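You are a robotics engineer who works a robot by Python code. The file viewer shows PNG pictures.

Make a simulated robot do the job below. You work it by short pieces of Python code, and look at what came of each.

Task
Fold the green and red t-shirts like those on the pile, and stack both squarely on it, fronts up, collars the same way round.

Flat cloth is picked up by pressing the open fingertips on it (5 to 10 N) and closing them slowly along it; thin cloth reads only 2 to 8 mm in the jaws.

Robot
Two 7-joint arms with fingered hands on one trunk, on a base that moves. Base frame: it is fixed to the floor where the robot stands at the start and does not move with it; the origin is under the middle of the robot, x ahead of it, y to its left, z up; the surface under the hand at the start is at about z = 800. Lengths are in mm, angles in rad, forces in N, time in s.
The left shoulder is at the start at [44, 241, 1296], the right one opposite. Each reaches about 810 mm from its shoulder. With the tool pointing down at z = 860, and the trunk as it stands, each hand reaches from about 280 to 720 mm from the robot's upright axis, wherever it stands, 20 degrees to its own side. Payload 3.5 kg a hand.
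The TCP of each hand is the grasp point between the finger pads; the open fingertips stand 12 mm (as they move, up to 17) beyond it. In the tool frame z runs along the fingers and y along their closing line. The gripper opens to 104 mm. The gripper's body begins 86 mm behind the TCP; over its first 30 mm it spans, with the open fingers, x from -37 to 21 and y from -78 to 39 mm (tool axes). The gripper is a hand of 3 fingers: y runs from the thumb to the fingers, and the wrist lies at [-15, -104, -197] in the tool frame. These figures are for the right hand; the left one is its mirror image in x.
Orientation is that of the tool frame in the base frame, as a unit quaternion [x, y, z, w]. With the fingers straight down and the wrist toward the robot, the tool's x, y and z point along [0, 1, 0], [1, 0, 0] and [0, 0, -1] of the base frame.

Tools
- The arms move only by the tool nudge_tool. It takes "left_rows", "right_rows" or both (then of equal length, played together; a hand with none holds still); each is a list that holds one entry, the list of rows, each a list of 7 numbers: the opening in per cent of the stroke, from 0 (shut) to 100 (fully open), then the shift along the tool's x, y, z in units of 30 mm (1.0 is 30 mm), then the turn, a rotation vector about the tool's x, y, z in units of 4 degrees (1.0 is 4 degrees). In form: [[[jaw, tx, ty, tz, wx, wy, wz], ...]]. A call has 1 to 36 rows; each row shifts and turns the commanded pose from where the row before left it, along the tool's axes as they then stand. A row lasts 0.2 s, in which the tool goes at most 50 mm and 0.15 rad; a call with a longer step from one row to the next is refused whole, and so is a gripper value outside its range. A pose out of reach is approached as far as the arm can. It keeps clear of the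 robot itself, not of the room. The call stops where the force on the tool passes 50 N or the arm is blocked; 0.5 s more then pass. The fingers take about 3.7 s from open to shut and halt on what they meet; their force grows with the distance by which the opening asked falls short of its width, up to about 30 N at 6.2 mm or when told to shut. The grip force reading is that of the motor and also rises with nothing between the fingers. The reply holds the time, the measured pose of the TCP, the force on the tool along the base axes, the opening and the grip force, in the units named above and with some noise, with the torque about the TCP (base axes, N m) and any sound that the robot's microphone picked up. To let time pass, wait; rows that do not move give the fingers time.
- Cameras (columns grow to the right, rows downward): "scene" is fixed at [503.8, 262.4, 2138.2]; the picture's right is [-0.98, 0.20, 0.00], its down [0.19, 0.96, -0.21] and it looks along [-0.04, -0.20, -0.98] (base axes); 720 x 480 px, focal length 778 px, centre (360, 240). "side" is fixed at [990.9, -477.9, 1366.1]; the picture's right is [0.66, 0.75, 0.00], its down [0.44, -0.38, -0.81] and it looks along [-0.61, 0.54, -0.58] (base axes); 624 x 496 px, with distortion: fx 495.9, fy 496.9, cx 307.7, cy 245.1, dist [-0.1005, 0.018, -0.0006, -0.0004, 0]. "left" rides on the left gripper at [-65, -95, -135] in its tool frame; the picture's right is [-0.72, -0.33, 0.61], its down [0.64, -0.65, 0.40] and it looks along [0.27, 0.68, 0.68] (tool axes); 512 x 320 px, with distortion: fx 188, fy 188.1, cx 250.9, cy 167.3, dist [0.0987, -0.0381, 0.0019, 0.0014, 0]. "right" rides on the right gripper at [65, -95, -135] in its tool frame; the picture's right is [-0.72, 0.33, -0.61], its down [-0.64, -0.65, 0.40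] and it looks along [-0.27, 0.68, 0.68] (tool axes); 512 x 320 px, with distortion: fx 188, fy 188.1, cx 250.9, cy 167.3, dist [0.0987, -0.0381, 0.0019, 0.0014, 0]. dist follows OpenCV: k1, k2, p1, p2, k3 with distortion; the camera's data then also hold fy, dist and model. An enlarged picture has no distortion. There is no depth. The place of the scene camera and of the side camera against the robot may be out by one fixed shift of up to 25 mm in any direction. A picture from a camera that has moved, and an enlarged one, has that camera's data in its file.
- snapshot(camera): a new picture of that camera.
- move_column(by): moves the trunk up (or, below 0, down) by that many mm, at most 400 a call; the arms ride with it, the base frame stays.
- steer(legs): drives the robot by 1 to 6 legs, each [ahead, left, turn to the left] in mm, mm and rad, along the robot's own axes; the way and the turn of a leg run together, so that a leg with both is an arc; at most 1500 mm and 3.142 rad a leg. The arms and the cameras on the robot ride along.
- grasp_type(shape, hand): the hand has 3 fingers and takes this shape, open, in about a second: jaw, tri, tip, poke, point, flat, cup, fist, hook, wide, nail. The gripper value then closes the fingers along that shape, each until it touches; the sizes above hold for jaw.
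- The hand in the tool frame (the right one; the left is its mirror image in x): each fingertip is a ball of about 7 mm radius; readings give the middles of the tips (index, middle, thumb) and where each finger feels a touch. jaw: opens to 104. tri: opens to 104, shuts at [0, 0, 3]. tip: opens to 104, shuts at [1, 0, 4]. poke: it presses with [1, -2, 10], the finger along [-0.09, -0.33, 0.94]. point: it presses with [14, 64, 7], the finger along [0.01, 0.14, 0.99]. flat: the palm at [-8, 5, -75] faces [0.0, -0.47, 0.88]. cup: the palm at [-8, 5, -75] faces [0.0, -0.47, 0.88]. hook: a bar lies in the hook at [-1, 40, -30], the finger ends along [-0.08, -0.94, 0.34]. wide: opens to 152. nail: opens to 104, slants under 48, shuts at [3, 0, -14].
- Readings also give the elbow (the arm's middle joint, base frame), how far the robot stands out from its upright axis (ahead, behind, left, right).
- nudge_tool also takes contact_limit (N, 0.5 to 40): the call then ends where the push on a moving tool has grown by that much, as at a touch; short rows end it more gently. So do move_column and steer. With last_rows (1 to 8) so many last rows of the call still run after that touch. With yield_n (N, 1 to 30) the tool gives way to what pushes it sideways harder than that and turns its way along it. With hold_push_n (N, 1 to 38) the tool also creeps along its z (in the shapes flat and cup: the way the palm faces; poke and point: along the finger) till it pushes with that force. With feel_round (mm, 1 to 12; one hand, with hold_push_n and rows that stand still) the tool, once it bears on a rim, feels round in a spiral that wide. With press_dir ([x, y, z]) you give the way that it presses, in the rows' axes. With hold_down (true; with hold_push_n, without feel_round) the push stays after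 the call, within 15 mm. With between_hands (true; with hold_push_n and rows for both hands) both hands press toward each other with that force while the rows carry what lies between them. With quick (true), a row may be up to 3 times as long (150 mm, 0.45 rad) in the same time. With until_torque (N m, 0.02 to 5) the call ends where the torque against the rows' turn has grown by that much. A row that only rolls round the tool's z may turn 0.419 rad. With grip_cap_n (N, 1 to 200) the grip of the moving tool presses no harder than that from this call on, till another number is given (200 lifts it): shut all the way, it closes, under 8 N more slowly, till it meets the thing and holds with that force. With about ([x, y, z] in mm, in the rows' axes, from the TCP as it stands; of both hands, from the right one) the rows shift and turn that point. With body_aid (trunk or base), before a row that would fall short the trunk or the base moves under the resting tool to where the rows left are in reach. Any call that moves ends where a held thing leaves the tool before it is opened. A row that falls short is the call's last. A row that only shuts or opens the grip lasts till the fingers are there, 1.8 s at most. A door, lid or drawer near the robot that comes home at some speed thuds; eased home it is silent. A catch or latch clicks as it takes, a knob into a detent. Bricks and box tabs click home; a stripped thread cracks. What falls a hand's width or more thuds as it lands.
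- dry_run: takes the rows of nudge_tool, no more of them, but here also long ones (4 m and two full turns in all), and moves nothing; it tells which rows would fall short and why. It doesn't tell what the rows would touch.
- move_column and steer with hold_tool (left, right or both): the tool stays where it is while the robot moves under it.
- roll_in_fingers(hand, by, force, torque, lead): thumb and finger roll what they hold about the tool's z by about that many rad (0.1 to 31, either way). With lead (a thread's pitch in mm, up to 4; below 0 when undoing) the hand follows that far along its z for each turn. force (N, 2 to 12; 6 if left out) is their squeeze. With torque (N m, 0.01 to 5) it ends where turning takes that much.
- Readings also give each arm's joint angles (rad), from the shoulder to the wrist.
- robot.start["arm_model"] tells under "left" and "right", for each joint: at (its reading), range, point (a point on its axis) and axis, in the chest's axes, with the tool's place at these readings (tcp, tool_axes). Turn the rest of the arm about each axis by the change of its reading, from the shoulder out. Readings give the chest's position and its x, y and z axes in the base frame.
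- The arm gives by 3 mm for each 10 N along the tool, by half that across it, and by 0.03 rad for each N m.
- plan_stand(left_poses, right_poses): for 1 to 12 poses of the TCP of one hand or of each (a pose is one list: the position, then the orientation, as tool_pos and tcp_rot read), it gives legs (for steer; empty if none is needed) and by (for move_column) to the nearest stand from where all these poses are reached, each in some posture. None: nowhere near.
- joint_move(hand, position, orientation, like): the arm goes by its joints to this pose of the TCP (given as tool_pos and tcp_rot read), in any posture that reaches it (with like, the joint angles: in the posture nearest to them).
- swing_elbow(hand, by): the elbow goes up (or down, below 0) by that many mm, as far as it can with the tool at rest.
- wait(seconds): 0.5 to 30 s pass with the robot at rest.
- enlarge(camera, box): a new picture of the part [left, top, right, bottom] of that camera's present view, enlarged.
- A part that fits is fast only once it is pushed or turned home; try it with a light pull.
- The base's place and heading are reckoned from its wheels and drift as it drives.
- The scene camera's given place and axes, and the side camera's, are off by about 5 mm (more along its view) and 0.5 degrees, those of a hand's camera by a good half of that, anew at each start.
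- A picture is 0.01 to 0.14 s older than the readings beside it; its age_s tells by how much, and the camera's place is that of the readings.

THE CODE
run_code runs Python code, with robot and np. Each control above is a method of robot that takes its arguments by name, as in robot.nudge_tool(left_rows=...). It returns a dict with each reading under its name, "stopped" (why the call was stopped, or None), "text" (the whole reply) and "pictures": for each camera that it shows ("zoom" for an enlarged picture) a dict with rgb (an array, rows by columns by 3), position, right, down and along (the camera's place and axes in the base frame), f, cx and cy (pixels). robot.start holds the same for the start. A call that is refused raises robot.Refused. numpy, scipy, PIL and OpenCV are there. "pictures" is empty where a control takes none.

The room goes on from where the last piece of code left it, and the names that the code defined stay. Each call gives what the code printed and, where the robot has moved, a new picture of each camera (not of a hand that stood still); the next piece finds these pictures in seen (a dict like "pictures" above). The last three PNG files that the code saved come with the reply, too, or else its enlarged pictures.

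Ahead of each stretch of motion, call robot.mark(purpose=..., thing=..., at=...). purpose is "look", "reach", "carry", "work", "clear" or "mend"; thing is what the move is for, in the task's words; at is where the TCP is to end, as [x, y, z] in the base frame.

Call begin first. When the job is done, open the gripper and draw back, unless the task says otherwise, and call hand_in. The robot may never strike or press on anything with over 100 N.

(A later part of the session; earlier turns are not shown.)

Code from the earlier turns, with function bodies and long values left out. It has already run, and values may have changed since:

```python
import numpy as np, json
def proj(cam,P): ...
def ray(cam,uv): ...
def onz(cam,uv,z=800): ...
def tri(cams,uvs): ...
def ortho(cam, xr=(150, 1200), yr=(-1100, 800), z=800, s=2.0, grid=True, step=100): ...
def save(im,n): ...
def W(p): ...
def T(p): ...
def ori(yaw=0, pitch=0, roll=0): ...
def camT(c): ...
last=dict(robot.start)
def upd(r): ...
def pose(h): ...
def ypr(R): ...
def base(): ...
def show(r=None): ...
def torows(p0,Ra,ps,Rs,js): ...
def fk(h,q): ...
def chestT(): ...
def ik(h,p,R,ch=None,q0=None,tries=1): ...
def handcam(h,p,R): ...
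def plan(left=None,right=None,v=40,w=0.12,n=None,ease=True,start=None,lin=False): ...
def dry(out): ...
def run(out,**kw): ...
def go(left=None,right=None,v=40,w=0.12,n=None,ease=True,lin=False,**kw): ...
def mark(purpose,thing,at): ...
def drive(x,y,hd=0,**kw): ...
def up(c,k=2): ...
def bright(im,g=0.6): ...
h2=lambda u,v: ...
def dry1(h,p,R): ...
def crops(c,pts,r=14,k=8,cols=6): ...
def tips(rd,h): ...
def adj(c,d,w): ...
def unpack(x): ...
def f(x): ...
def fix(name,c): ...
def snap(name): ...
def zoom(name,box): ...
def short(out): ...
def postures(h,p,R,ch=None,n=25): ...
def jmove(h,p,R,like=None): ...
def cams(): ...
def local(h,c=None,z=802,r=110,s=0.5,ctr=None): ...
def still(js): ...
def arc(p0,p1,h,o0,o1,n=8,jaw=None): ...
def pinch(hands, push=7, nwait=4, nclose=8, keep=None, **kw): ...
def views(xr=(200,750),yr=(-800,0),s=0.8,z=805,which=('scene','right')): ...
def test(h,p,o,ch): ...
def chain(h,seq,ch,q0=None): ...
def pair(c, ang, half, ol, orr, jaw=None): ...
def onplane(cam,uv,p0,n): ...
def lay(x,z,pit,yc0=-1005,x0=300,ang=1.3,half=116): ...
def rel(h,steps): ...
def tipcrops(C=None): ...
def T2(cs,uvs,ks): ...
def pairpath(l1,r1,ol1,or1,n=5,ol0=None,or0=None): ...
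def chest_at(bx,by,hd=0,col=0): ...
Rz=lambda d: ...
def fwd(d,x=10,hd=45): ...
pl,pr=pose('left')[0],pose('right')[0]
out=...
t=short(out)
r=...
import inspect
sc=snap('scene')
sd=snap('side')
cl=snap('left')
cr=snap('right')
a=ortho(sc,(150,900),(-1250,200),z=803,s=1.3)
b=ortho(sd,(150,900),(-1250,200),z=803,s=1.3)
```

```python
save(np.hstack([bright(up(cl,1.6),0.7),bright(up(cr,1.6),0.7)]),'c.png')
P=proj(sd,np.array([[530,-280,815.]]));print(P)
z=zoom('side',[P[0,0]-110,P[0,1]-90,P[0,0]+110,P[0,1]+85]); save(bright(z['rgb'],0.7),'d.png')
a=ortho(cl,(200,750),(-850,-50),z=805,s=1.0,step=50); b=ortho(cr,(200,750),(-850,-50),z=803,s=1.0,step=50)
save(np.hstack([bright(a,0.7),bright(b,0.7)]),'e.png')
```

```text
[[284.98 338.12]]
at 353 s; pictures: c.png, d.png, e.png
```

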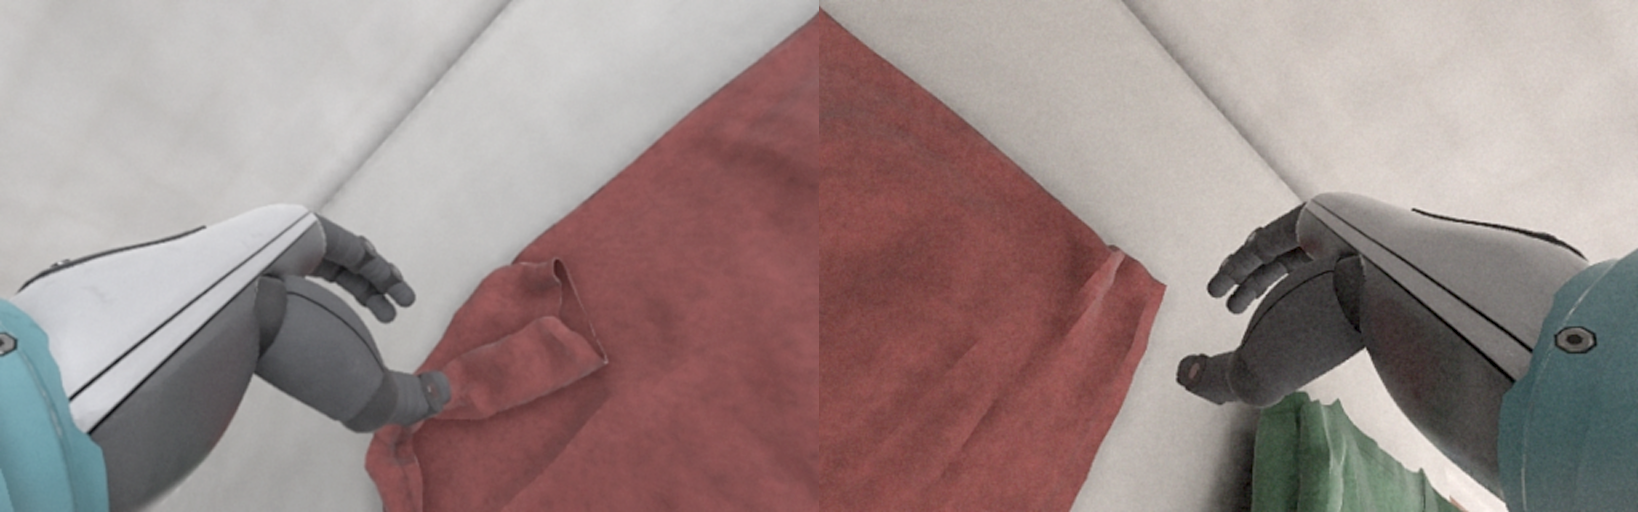

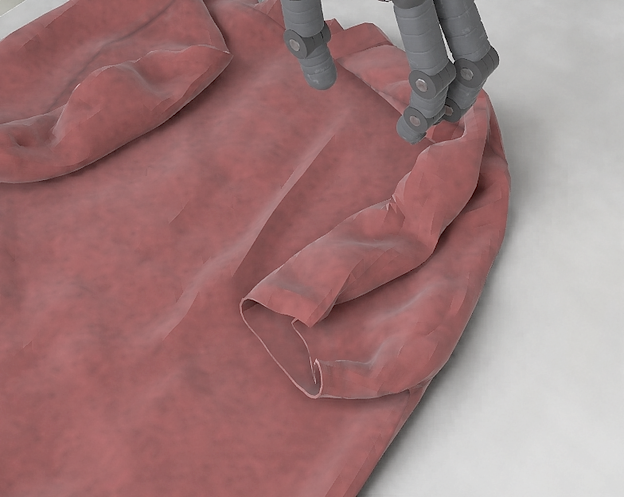

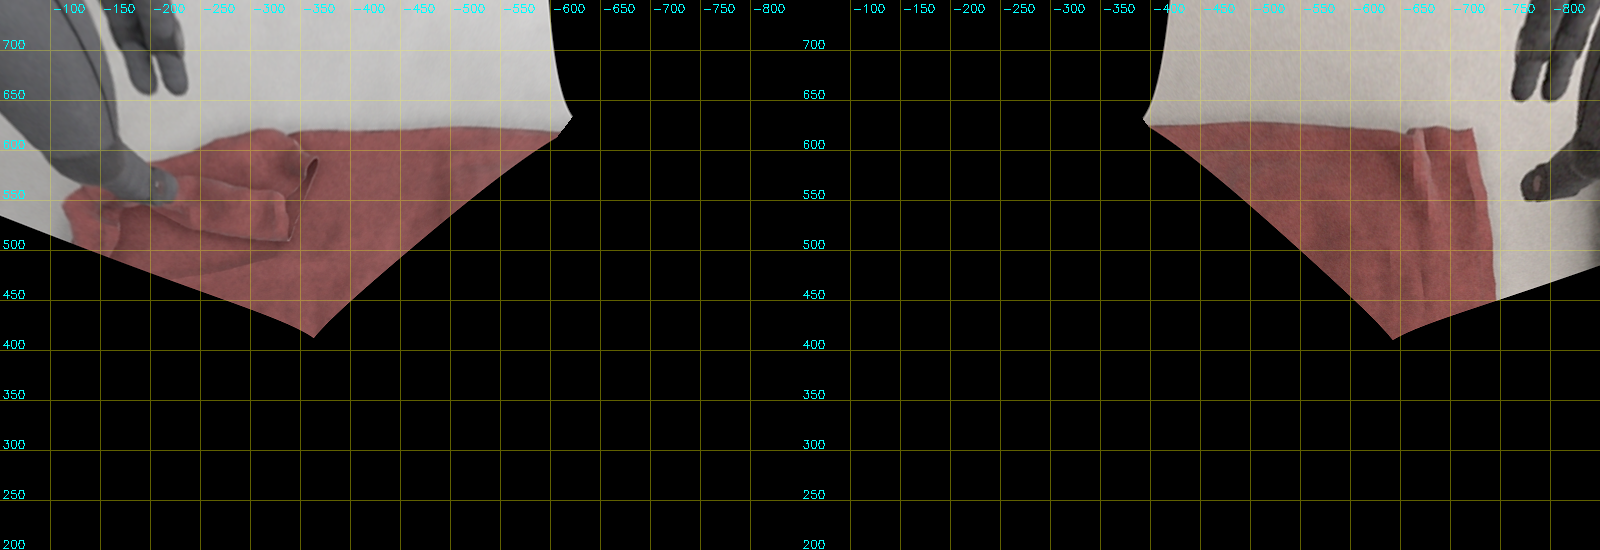

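```python
print(tips(last,'left')-pose('left')[0], tips(last,'right')-pose('right')[0])
mark('reach','red t-shirt far sleeve and hem corner',[528,-313,826])
out,_=plan(left=[([530,-308,870],ori(0,0),42),([528,-313,827],ori(0,0),42)],right=[([588,-703,862],ori(0,2),40),([592,-701,820],ori(0,2),40)],v=30)
print(short(out))
```

```text
[[ 27.91  -5.81  -3.67]
 [ 28.75  10.98  -4.02]
 [-29.     0.91  -3.21]] [[ 27.88   5.87  -4.4 ]
 [ 27.33 -10.62  -3.03]
 [-28.04  -1.36  -3.19]]
every row is in reach
at 353 s; pictures: scene, side
```

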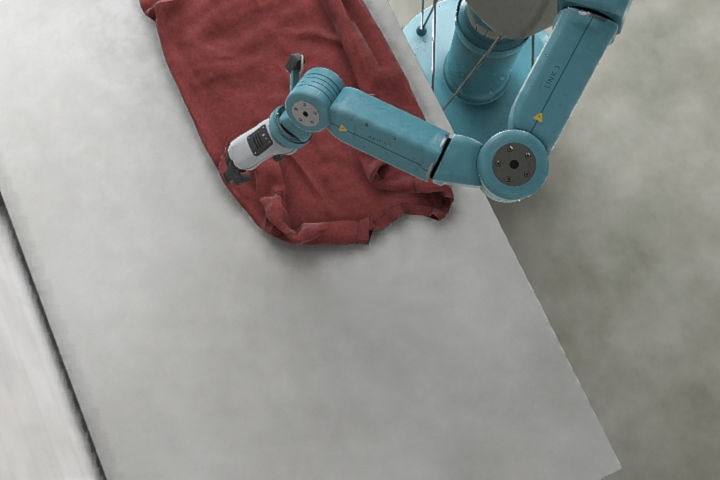

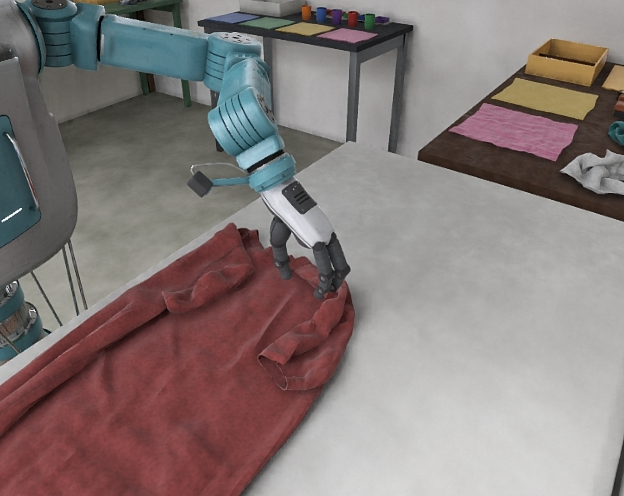

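```python
out,_=plan(left=[([529,-308,866],ori(0,0),42),([527,-313,821],ori(0,0),42)],right=[([588,-703,862],ori(0,2),40),([592,-701,819],ori(0,2),40)],v=30)
r=run(out); show(r)
save(np.hstack([local('left',z=810,r=90),local('right',z=803,r=90)]),'a.png')
z=zoom('side',[175,250,395,425]); save(bright(z['rgb'],0.7),'d.png')
```

```text
stopped: None
left [ 527.55 -313.64  821.4 ] ypr [-0.25 -0.18 -0.14] F [-0.13  0.34  0.5 ] w 43.8 gf 0.1 elbow [ 248.36  -84.65 1069.  ]
right [ 591.92 -700.92  819.2 ] ypr [ 0.09  2.02 -0.15] F [-0.74  0.37 -0.5 ] w 40.2 gf 0.1 elbow [ 243.68 -861.25 1045.  ]
t 355.0 base [ -58.66 -481.78] -0.02 chest [  -4.64 -479.29 1188.5 ] [0.965, 0.221, -0.142]
at 355 s; pictures: scene, right, left, side, a.png, d.png
```

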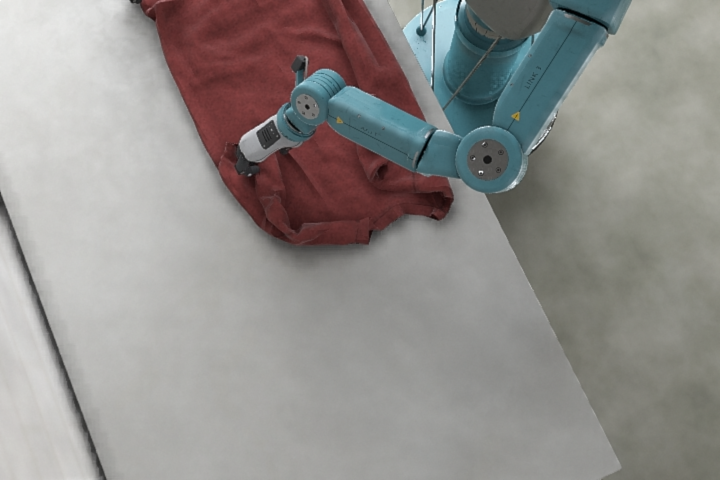

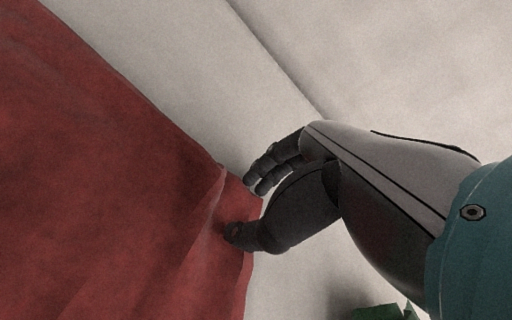

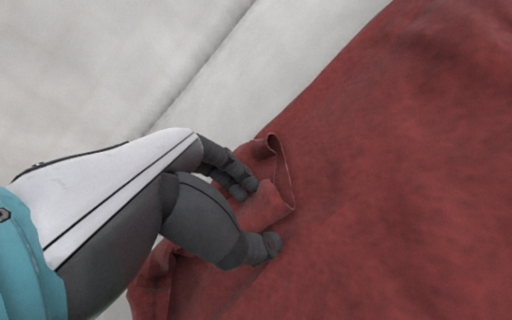

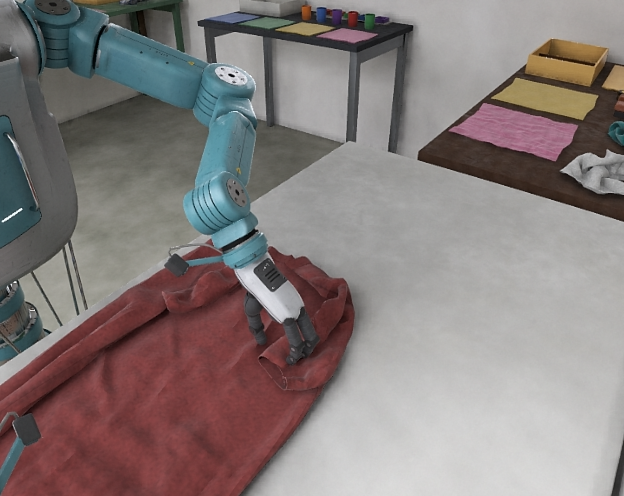

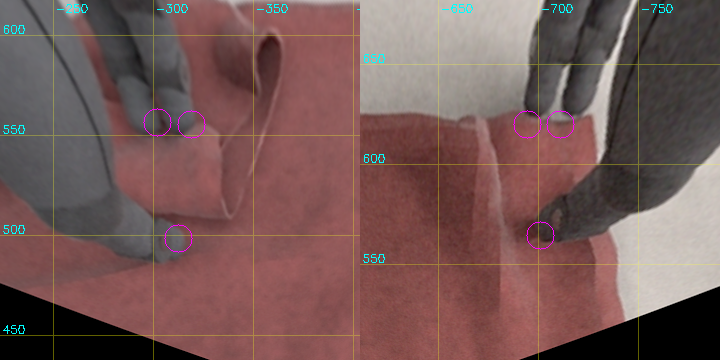

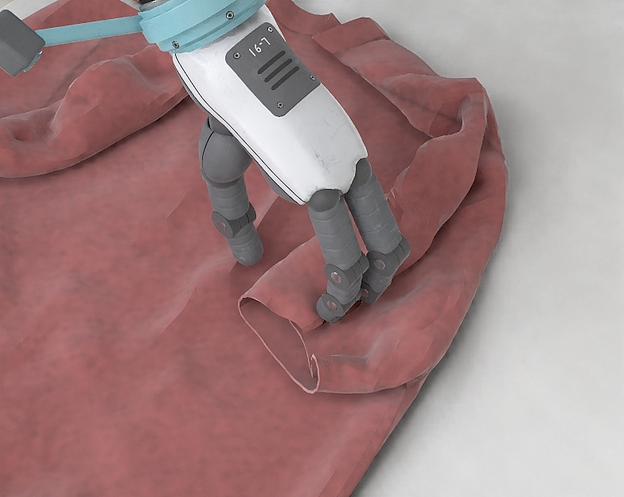

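```python
mark('work','red t-shirt: pinch far sleeve and hem corner',[527,-313,818])
pl,Rl=pose('left');pr,Rr=pose('right')
out,_=plan(left=[([527,-313,818],ori(0,0),36),([527,-313,818],ori(0,0),0)],right=[([588,-702,817],ori(0,2),40),([588,-702,817],ori(0,2),40)],n=10,ease=False)
js=[38,34,29,24,19,14,9,4,0,0]
for row,j in zip(out['left'],js): row[0]=j
r=run(out,grip_cap_n=18); show(r)
r=pinch(['right'],push=7,keep={'right':-0.4},grip_cap_n=18)
z=zoom('side',[175,250,395,425]); save(bright(z['rgb'],0.7),'d.png')
save(np.hstack([local('left',z=810,r=90),local('right',z=803,r=90)]),'a.png')
```

```text
stopped: None
left [ 526.53 -312.28  818.3 ] ypr [0.32 0.11 0.23] F [0.73 0.04 2.1 ] w 5.0 gf 17.6 elbow [ 248.14  -85.62 1067.  ]
right [ 588.25 -701.72  817.  ] ypr [ 0.09  2.02 -0.15] F [-0.37 -0.74 -0.5 ] w 40.2 gf 0.0 elbow [ 241.06 -863.72 1044.  ]
t 358.7 base [ -58.68 -481.87] -0.02 chest [  -4.85 -479.34 1188.5 ] [0.965, 0.221, -0.142]
stopped: None
left [ 525.92 -312.24  817.9 ] ypr [0.32 0.11 0.23] F [0.4  0.42 2.1 ] w 4.6 gf 17.7 elbow [ 248.14  -85.62 1067.  ]
right [ 589.19 -701.63  813.4 ] ypr [0.16 1.88 0.03] F [-0.5 -0.4  6.9] w 41.9 gf 0.0 elbow [ 241.73 -860.8  1042.  ]
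t 359.8 base [ -58.68 -481.87] -0.02 chest [  -5.54 -479.18 1188.6 ] [0.965, 0.221, -0.141]
stopped: None
left [ 526.02 -312.26  818.2 ] ypr [0.32 0.11 0.23] F [0.31 0.03 1.4 ] w 4.4 gf 17.9 elbow [ 248.14  -85.62 1067.  ]
right [ 583.22 -701.29  811.2 ] ypr [0.09 2.54 0.12] F [ 0.82 -0.91  8.  ] w 8.6 gf 18.0 elbow [ 236.49 -865.75 1039.  ]
t 363.6 base [ -58.66 -481.78] -0.02 chest [  -5.42 -479.11 1188.6 ] [0.965, 0.221, -0.141]
at 364 s; pictures: scene, right, left, side, d.png, a.png
```

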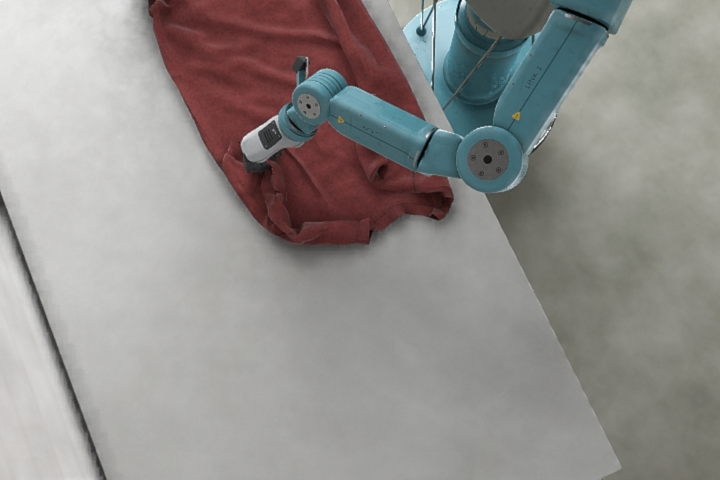

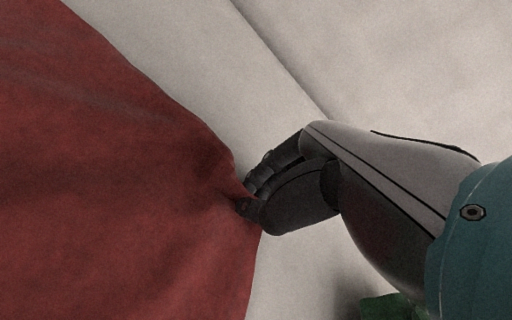

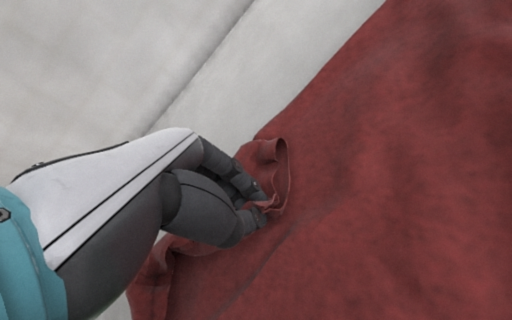

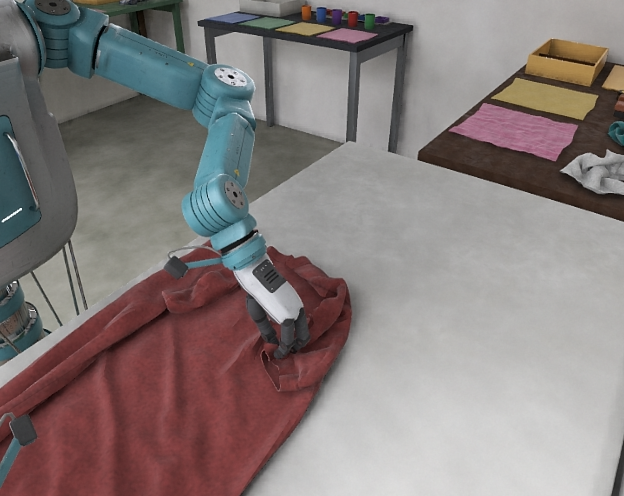

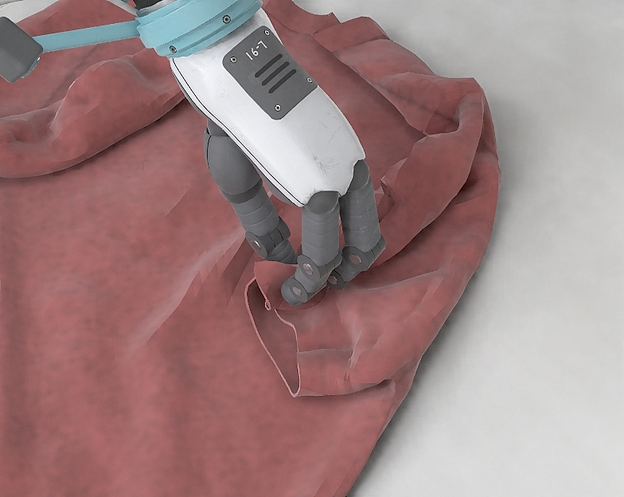

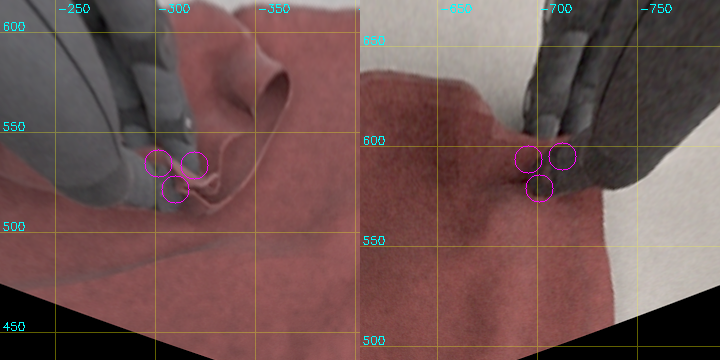

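```python
mark('work','fold far side of the red t-shirt',[575,-268,935])
out,_=plan(left=[([535,-303,855],ori(0,0),0),([575,-268,935],ori(0,0),0)],right=[([583,-706,826],ori(0,4),0),([575,-716,848],ori(0,10),0)],v=18)
print(short(out))
r=run(out); show(r)
z=zoom('side',[150,200,410,410]); save(bright(z['rgb'],0.7),'d.png')
save(bright(ortho(snap('scene'),(150,750),(-800,0),z=803,s=1.0,step=50),0.8),'a.png')
```

```text
every row is in reach
stopped: None
left [ 575.51 -268.21  933.9 ] ypr [ 0.16 -0.11 -0.23] F [ 0.3  -0.48  0.  ] w 4.4 gf 17.9 elbow [ 258.76  -70.62 1125.  ]
right [ 573.83 -717.19  843.5 ] ypr [-0.05  9.66  0.22] F [-0.38 -0.32  0.  ] w 6.8 gf 17.3 elbow [ 212.62 -898.24 1042.  ]
t 366.0 base [ -58.68 -481.87] -0.02 chest [  -4.95 -479.32 1189.3 ] [0.965, 0.222, -0.141]
at 366 s; pictures: scene, right, left, side, d.png, a.png
```

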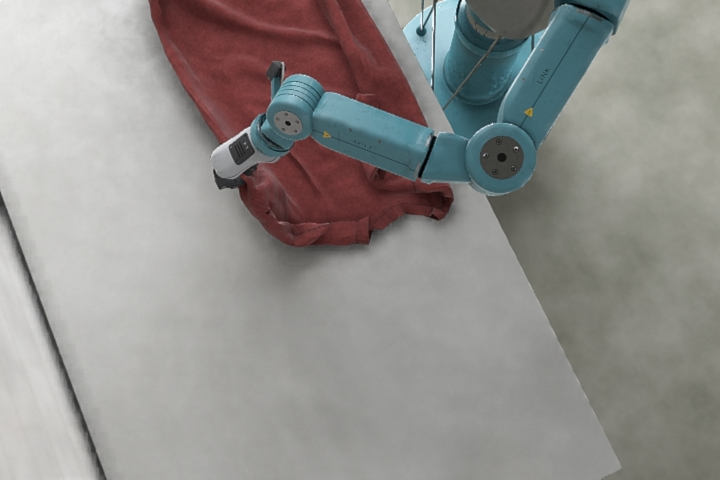

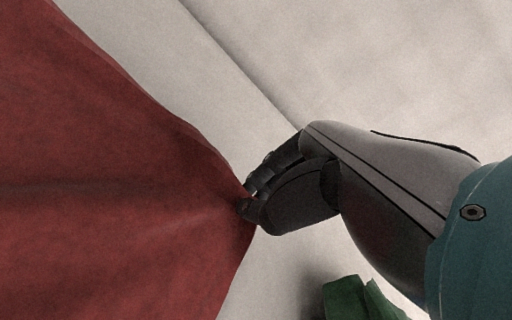

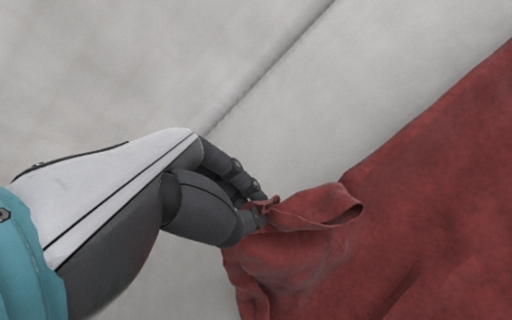

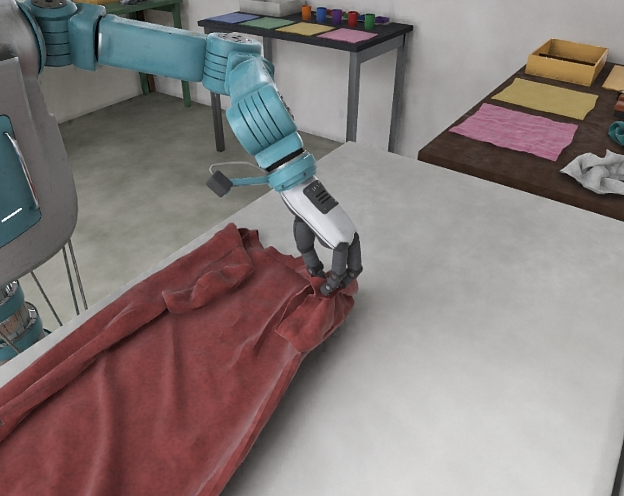

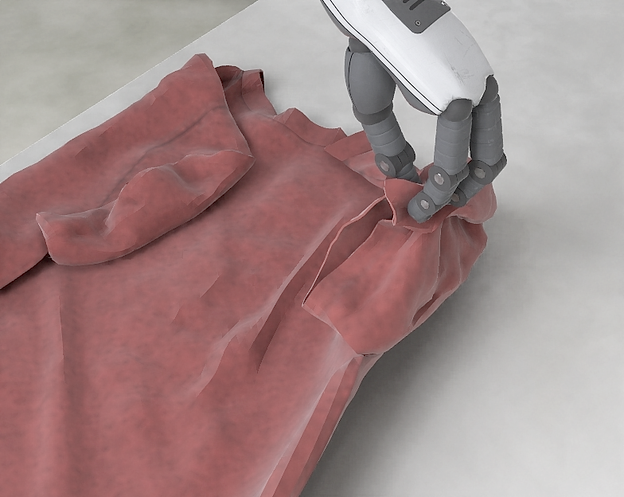

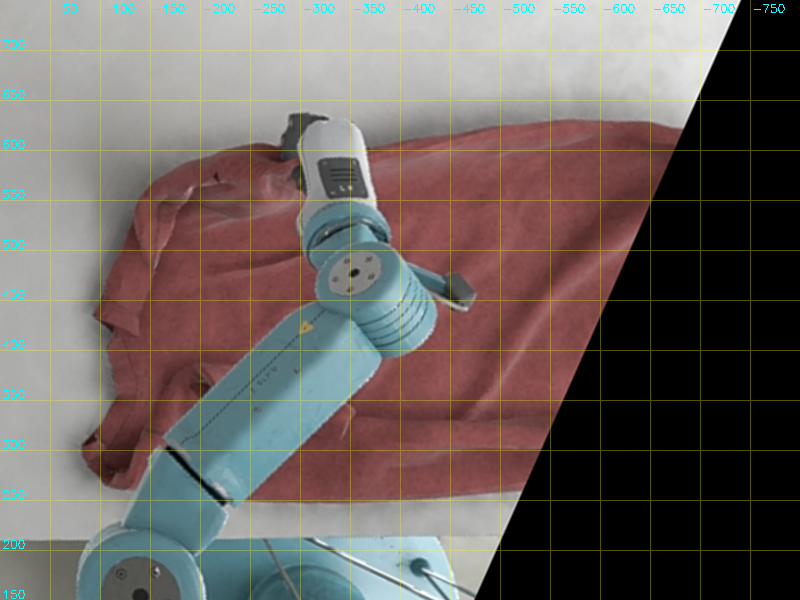

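```python
L=[([535,-258,978],ori(0,3),0),([465,-252,980],ori(0,7),0),([390,-250,940],ori(0,11),0),([330,-250,880],ori(0,14),0),([300,-250,838],ori(0,15),0)]
Rr=[([552,-720,862],ori(0,15),0),([522,-722,866],ori(0,21),0),([495,-722,857],ori(0,27),0),([475,-722,841],ori(0,32),0),([465,-722,824],ori(0,35),0)]
out,_=plan(left=L,right=Rr,v=22)
print(len(out['left']),short(out))
```

```text
19 left hand would fall short: row 13, 14, 15, 16, 17, 19 (row 13: joint 4 at its end (1 is at the shoulder); short by 11.0 mm and 0.0 rad; the last pose is in reach with the trunk moved by 50.0 mm; with body_aid the robot looks for
at 369 s; pictures: scene, side
```

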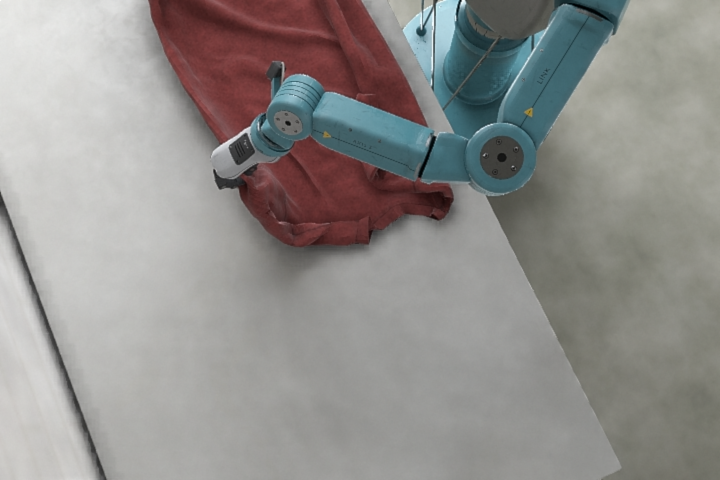

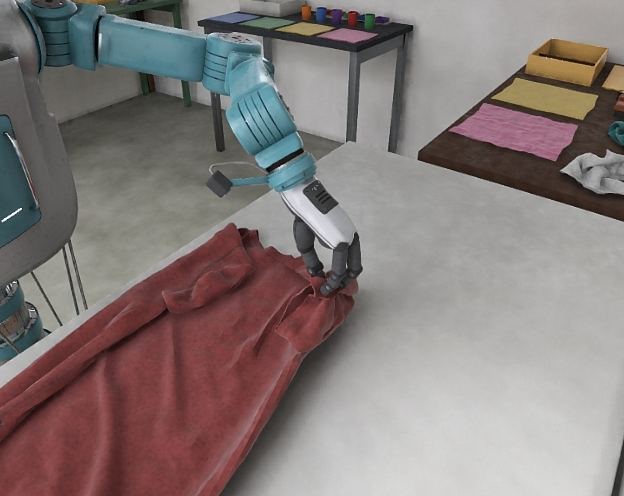

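```python
mark('work','fold far side of the red t-shirt',[488,-256,978])
r=go(left=[([538,-256,978],ori(0,4),0)],right=[([560,-720,860],ori(0,18),0)],v=16); show(r)
if not r['stopped']:
    r=drive(-109,-482,0); show(r)
z=zoom('side',[110,170,400,400]); save(bright(z['rgb'],0.7),'d.png')
save(bright(ortho(snap('scene'),(150,750),(-800,0),z=803,s=1.0,step=50),0.8),'a.png')
save(bright(ortho(snap('right'),(200,700),(-850,-300),z=803,s=0.8,step=50),0.7),'b.png')
```

```text
stopped: None
left [ 537.82 -255.87  978.2 ] ypr [-0.33  3.94  0.22] F [ 0.66 -0.25 -0.5 ] w 4.4 gf 17.7 elbow [ 233.3  -34.  1138. ]
right [ 559.44 -719.53  859.  ] ypr [ 0.12 17.74 -0.31] F [-1.73 -0.83  0.7 ] w 6.8 gf 17.2 elbow [ 188.96 -916.41 1035.  ]
t 370.5 base [ -58.68 -481.87] -0.02 chest [  -4.83 -479.24 1189.3 ] [0.965, 0.221, -0.141]
stopped: None
left [ 488.43 -256.04  978.  ] ypr [-0.33  3.94  0.22] F [-0.19 -0.37  0.  ] w 4.4 gf 17.9 elbow [ 183.83  -34.97 1138.  ]
right [ 510.17 -719.62  858.8 ] ypr [ 0.12 17.58 -0.29] F [-0.56  0.23  0.3 ] w 6.8 gf 18.0 elbow [ 138.75 -916.18 1035.  ]
t 371.9 base [-104.06 -477.52] 0.09 chest [ -54.17 -479.21 1189.2 ] [0.965, 0.221, -0.142]
at 373 s; pictures: scene, right, left, side, d.png, a.png, b.png
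```

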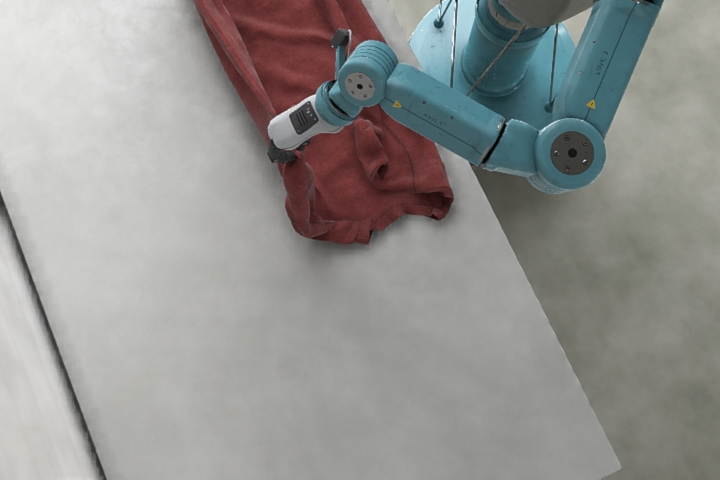

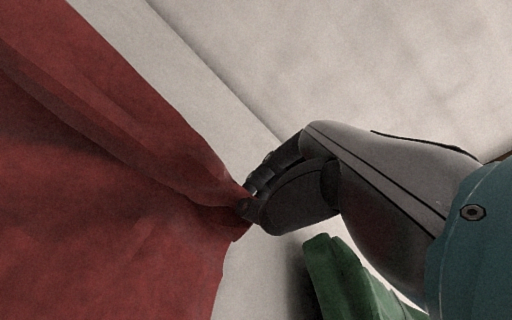

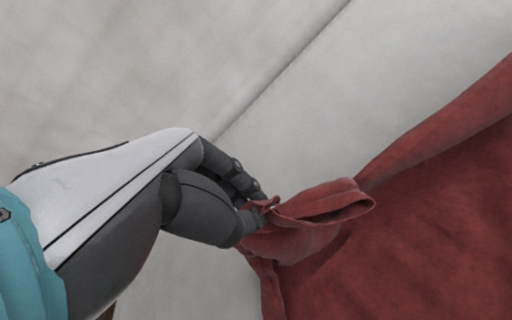

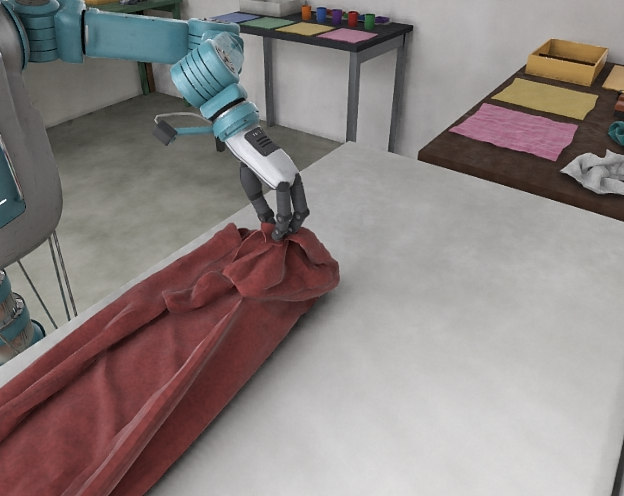

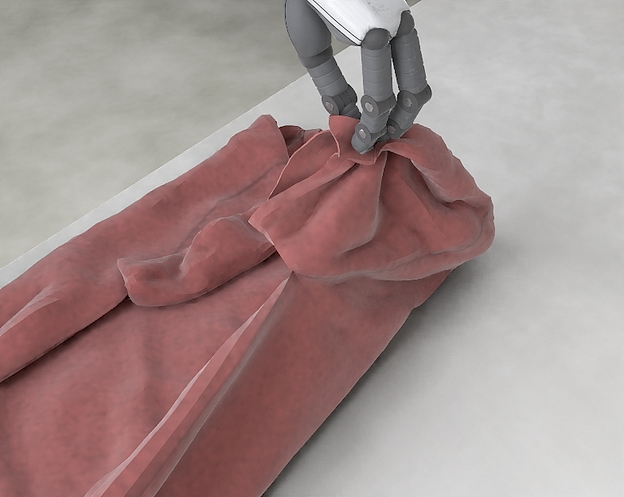

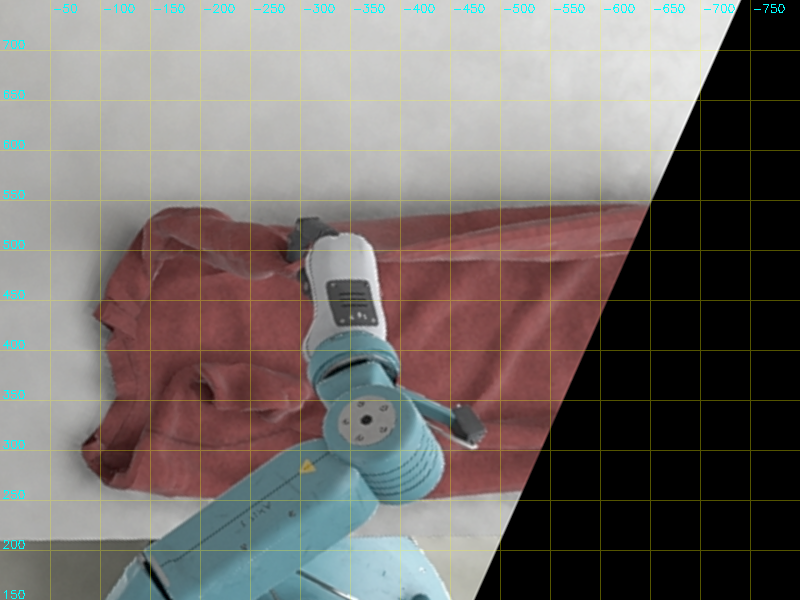

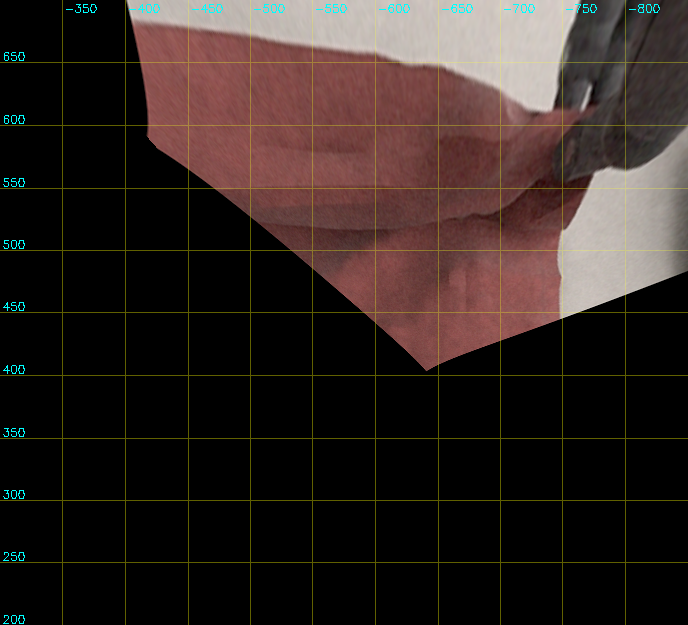

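```python
mark('work','fold far side of the red t-shirt',[322,-252,852])
L=[([425,-254,960],ori(0,8),0),([365,-252,912],ori(0,12),0),([322,-252,852],ori(0,15),0)]
Rr=[([496,-722,854],ori(0,24),0),([483,-723,843],ori(0,30),0),([472,-723,830],ori(0,35),0)]
out,_=plan(left=L,right=Rr,v=20)
s=short(out);print(s)
if 'fall short' not in s:
    r=run(out); show(r)
    z=zoom('side',[60,170,380,430]); save(bright(z['rgb'],0.7),'d.png')
    save(bright(ortho(snap('scene'),(150,750),(-800,0),z=808,s=1.0,step=50),0.8),'a.png')
    save(np.hstack([bright(ortho(snap('left'),(200,650),(-600,-50),z=812,s=0.8,step=50),0.7),bright(ortho(snap('right'),(200,650),(-850,-300),z=808,s=0.8,step=50),0.7)]),'b.png')
```

```text
every row is in reach
stopped: None
left [ 322.1  -252.58  852.7 ] ypr [ 0.26 14.9   0.08] F [ 1.33 -0.92  0.4 ] w 4.3 gf 18.6 elbow [  81.37   19.3  1080.  ]
right [ 470.74 -722.9   830.2 ] ypr [-0.16 34.76 -0.25] F [-1.89 -0.18  1.5 ] w 6.7 gf 17.6 elbow [  71.45 -923.32  990.  ]
t 376.2 base [-104.37 -477.55] 0.09 chest [ -55.   -479.23 1189.6 ] [0.965, 0.221, -0.141]
at 377 s; pictures: scene, right, left, side, d.png, a.png, b.png
```

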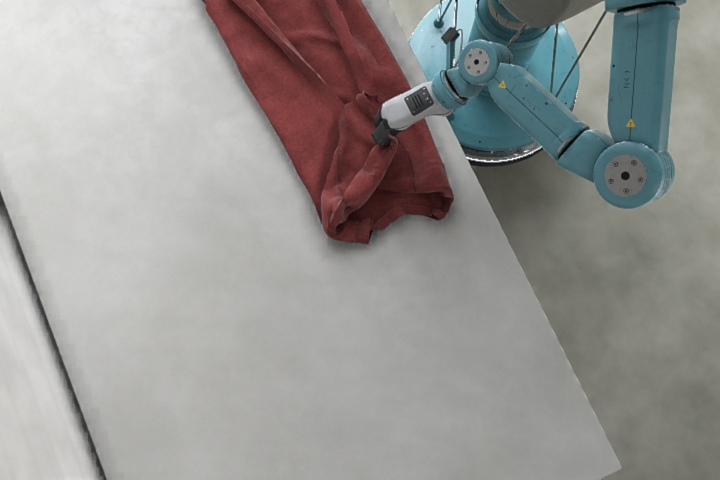

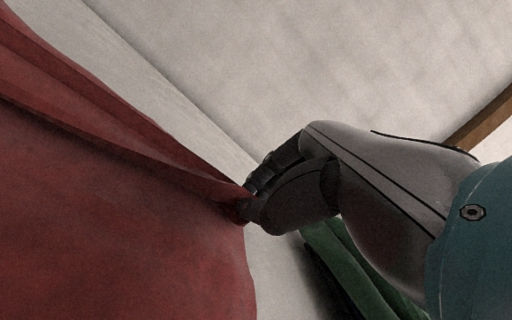

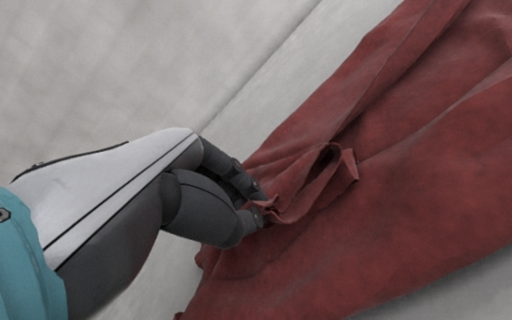

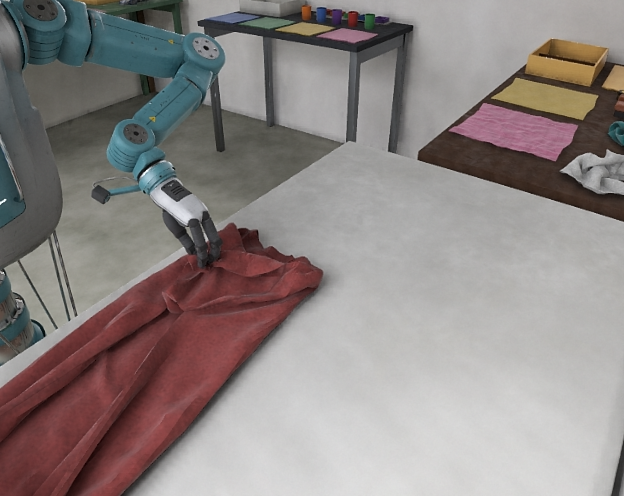

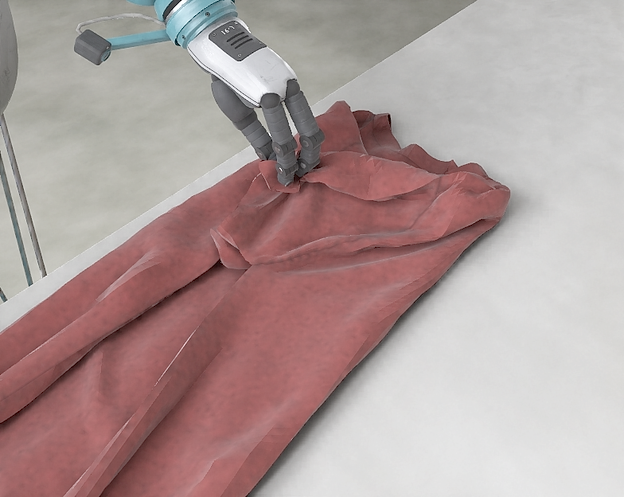

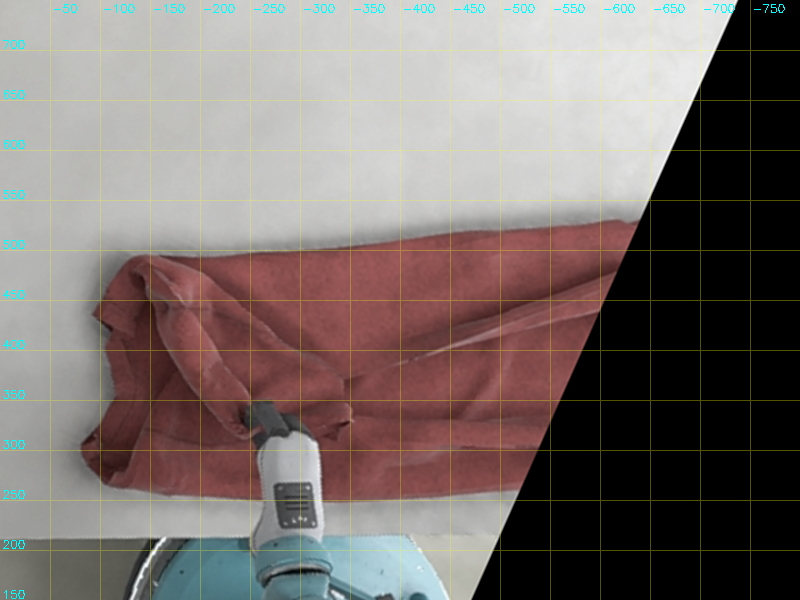

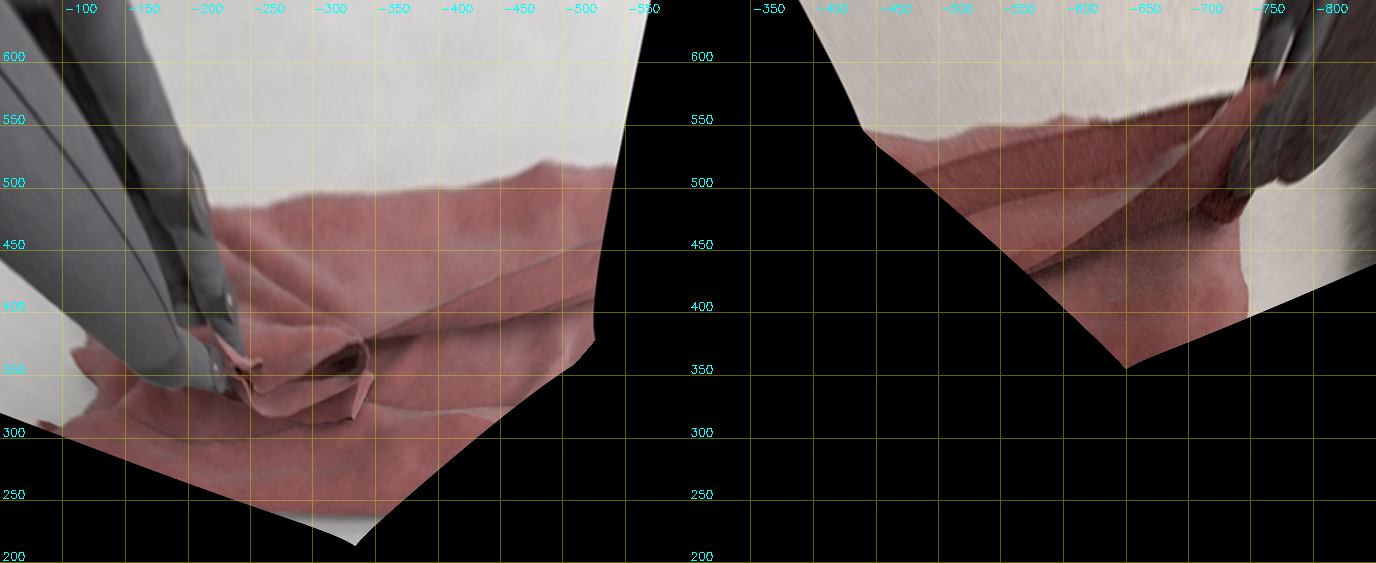

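```python
r=go(left=[([329,-252,840],ori(0,15),0)],right=[([469,-723,824],ori(0,35),0)],n=3); show(r)
mark('clear','red t-shirt far flap',[345,-262,935])
out,_=plan(left=rel('left',[([0,0,0],8,16),([0,0,2],14,32)]),right=rel('right',[([0,0,0],6,16),([0,0,1],12,30)]),n=7,ease=False)
r=run(out); show(r)
save(np.hstack([bright(up(snap('left'),1.6),0.7),bright(up(snap('right'),1.6),0.7)]),'c.png')
```

```text
stopped: None
left [ 329.42 -251.07  840.3 ] ypr [-0.36 15.28 -0.13] F [ 0.35 -0.7   0.9 ] w 4.3 gf 18.1 elbow [  81.15   18.33 1076.  ]
right [ 469.63 -722.84  823.9 ] ypr [-0.02 35.1   0.44] F [-1.73  0.5   0.7 ] w 6.7 gf 18.1 elbow [  68.52 -922.65  988.  ]
t 381.0 base [-104.37 -477.55] 0.09 chest [ -55.   -479.23 1189.6 ] [0.965, 0.221, -0.141]
stopped: None
left [ 343.04 -251.63  845.4 ] ypr [-0.35 15.35 -0.22] F [ 0.27 -0.16  0.4 ] w 31.2 gf 0.0 elbow [  86.77   16.01 1077.  ]
right [ 478.92 -723.03  831.5 ] ypr [ 0.19 35.48  0.07] F [-1.21 -0.34  0.8 ] w 28.8 gf 0.1 elbow [  77.74 -922.72  992.  ]
t 382.8 base [-104.37 -477.55] 0.09 chest [ -55.09 -479.21 1189.8 ] [0.965, 0.221, -0.141]
at 383 s; pictures: scene, right, left, side, c.png
```

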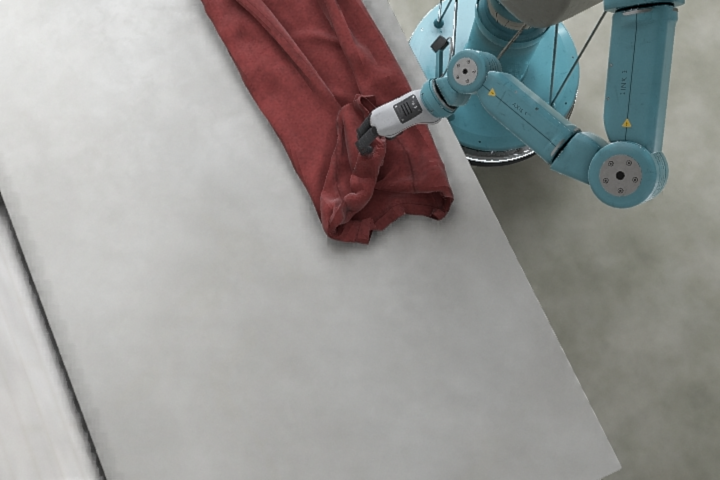

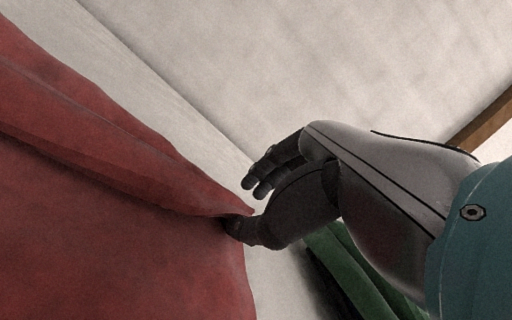

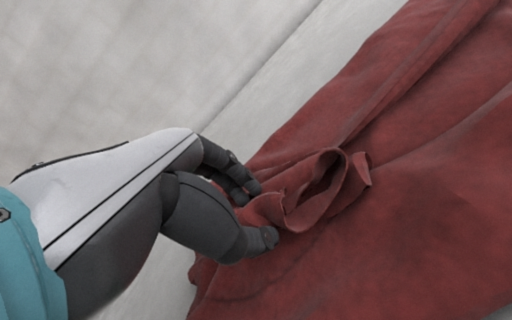

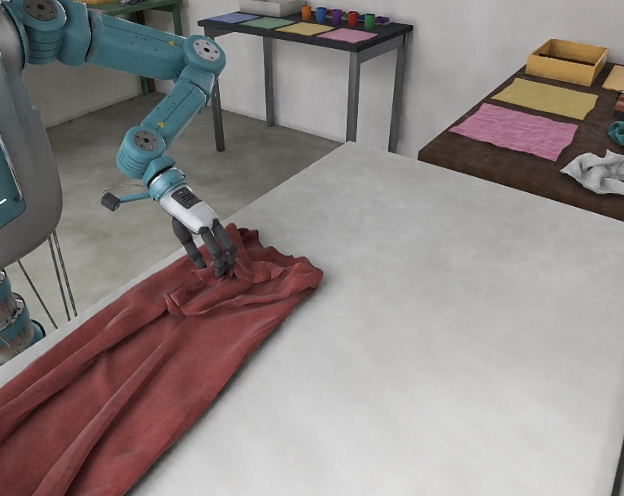

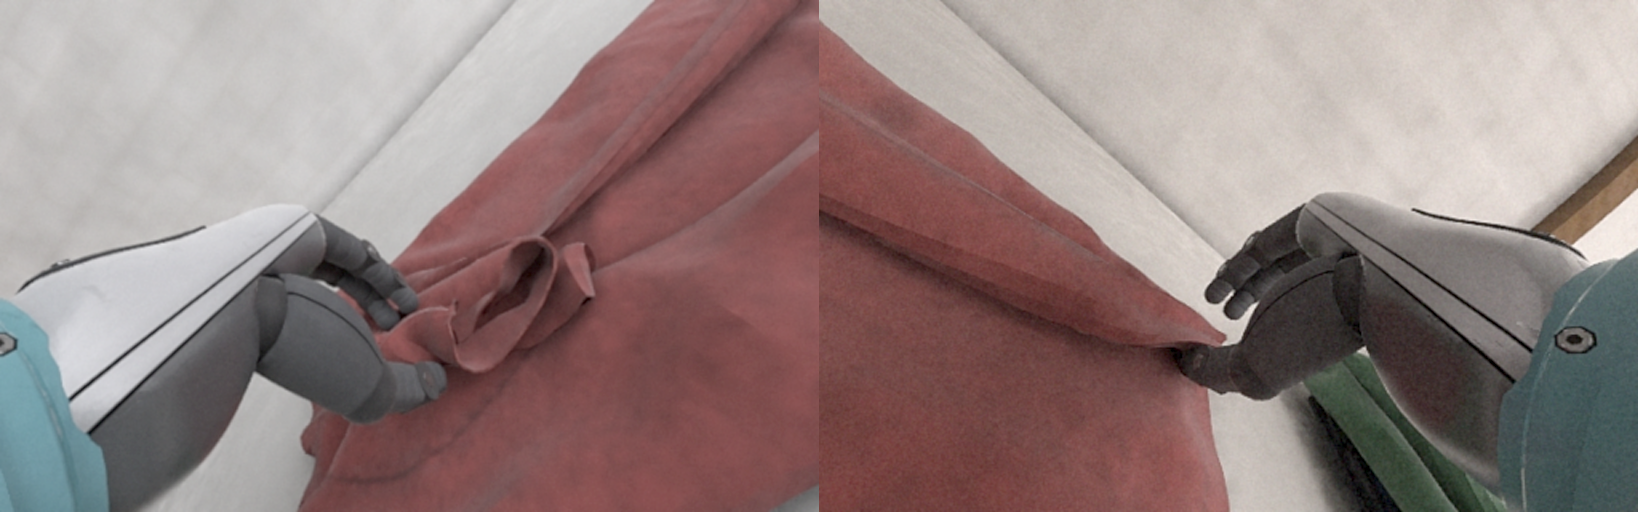

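```python
L=[([334,-253,862],ori(0,14),36),([345,-268,905],ori(-3,10),40),([420,-350,960],ori(-20,4),42)]
Rr=[([456,-738,833],ori(0,35),32),([432,-756,862],ori(3,27),38),([385,-765,935],ori(20,6),42)]
out,_=plan(left=L,right=Rr,v=28)
s=short(out);print(s)
if 'fall short' not in s:
    r=run(out); show(r)
    z=zoom('side',[0,190,360,490]); save(bright(z['rgb'],0.7),'d.png')
    save(bright(ortho(snap('scene'),(150,750),(-800,0),z=808,s=1.0,step=50),0.8),'a.png')
    save(np.hstack([bright(ortho(snap('left'),(200,650),(-850,-300),z=808,s=0.8,step=50),0.7),bright(ortho(snap('right'),(200,650),(-850,-300),z=808,s=0.8,step=50),0.7)]),'b.png')
```

```text
every row is in reach
stopped: None
left [ 420.51 -350.45  960.1 ] ypr [-19.65   3.56   0.21] F [-0.22 -0.05  0.1 ] w 42.5 gf 0.1 elbow [ 192.32  -47.18 1128.  ]
right [ 385.66 -764.64  936.1 ] ypr [20.26  5.85  0.03] F [-0.15  0.24 -0.6 ] w 42.1 gf 0.1 elbow [   59.64 -1001.67  1131.  ]
t 385.3 base [-104.37 -477.55] 0.09 chest [ -54.98 -479.13 1190.  ] [0.965, 0.221, -0.141]
at 385 s; pictures: scene, right, left, side, d.png, a.png, b.png
```

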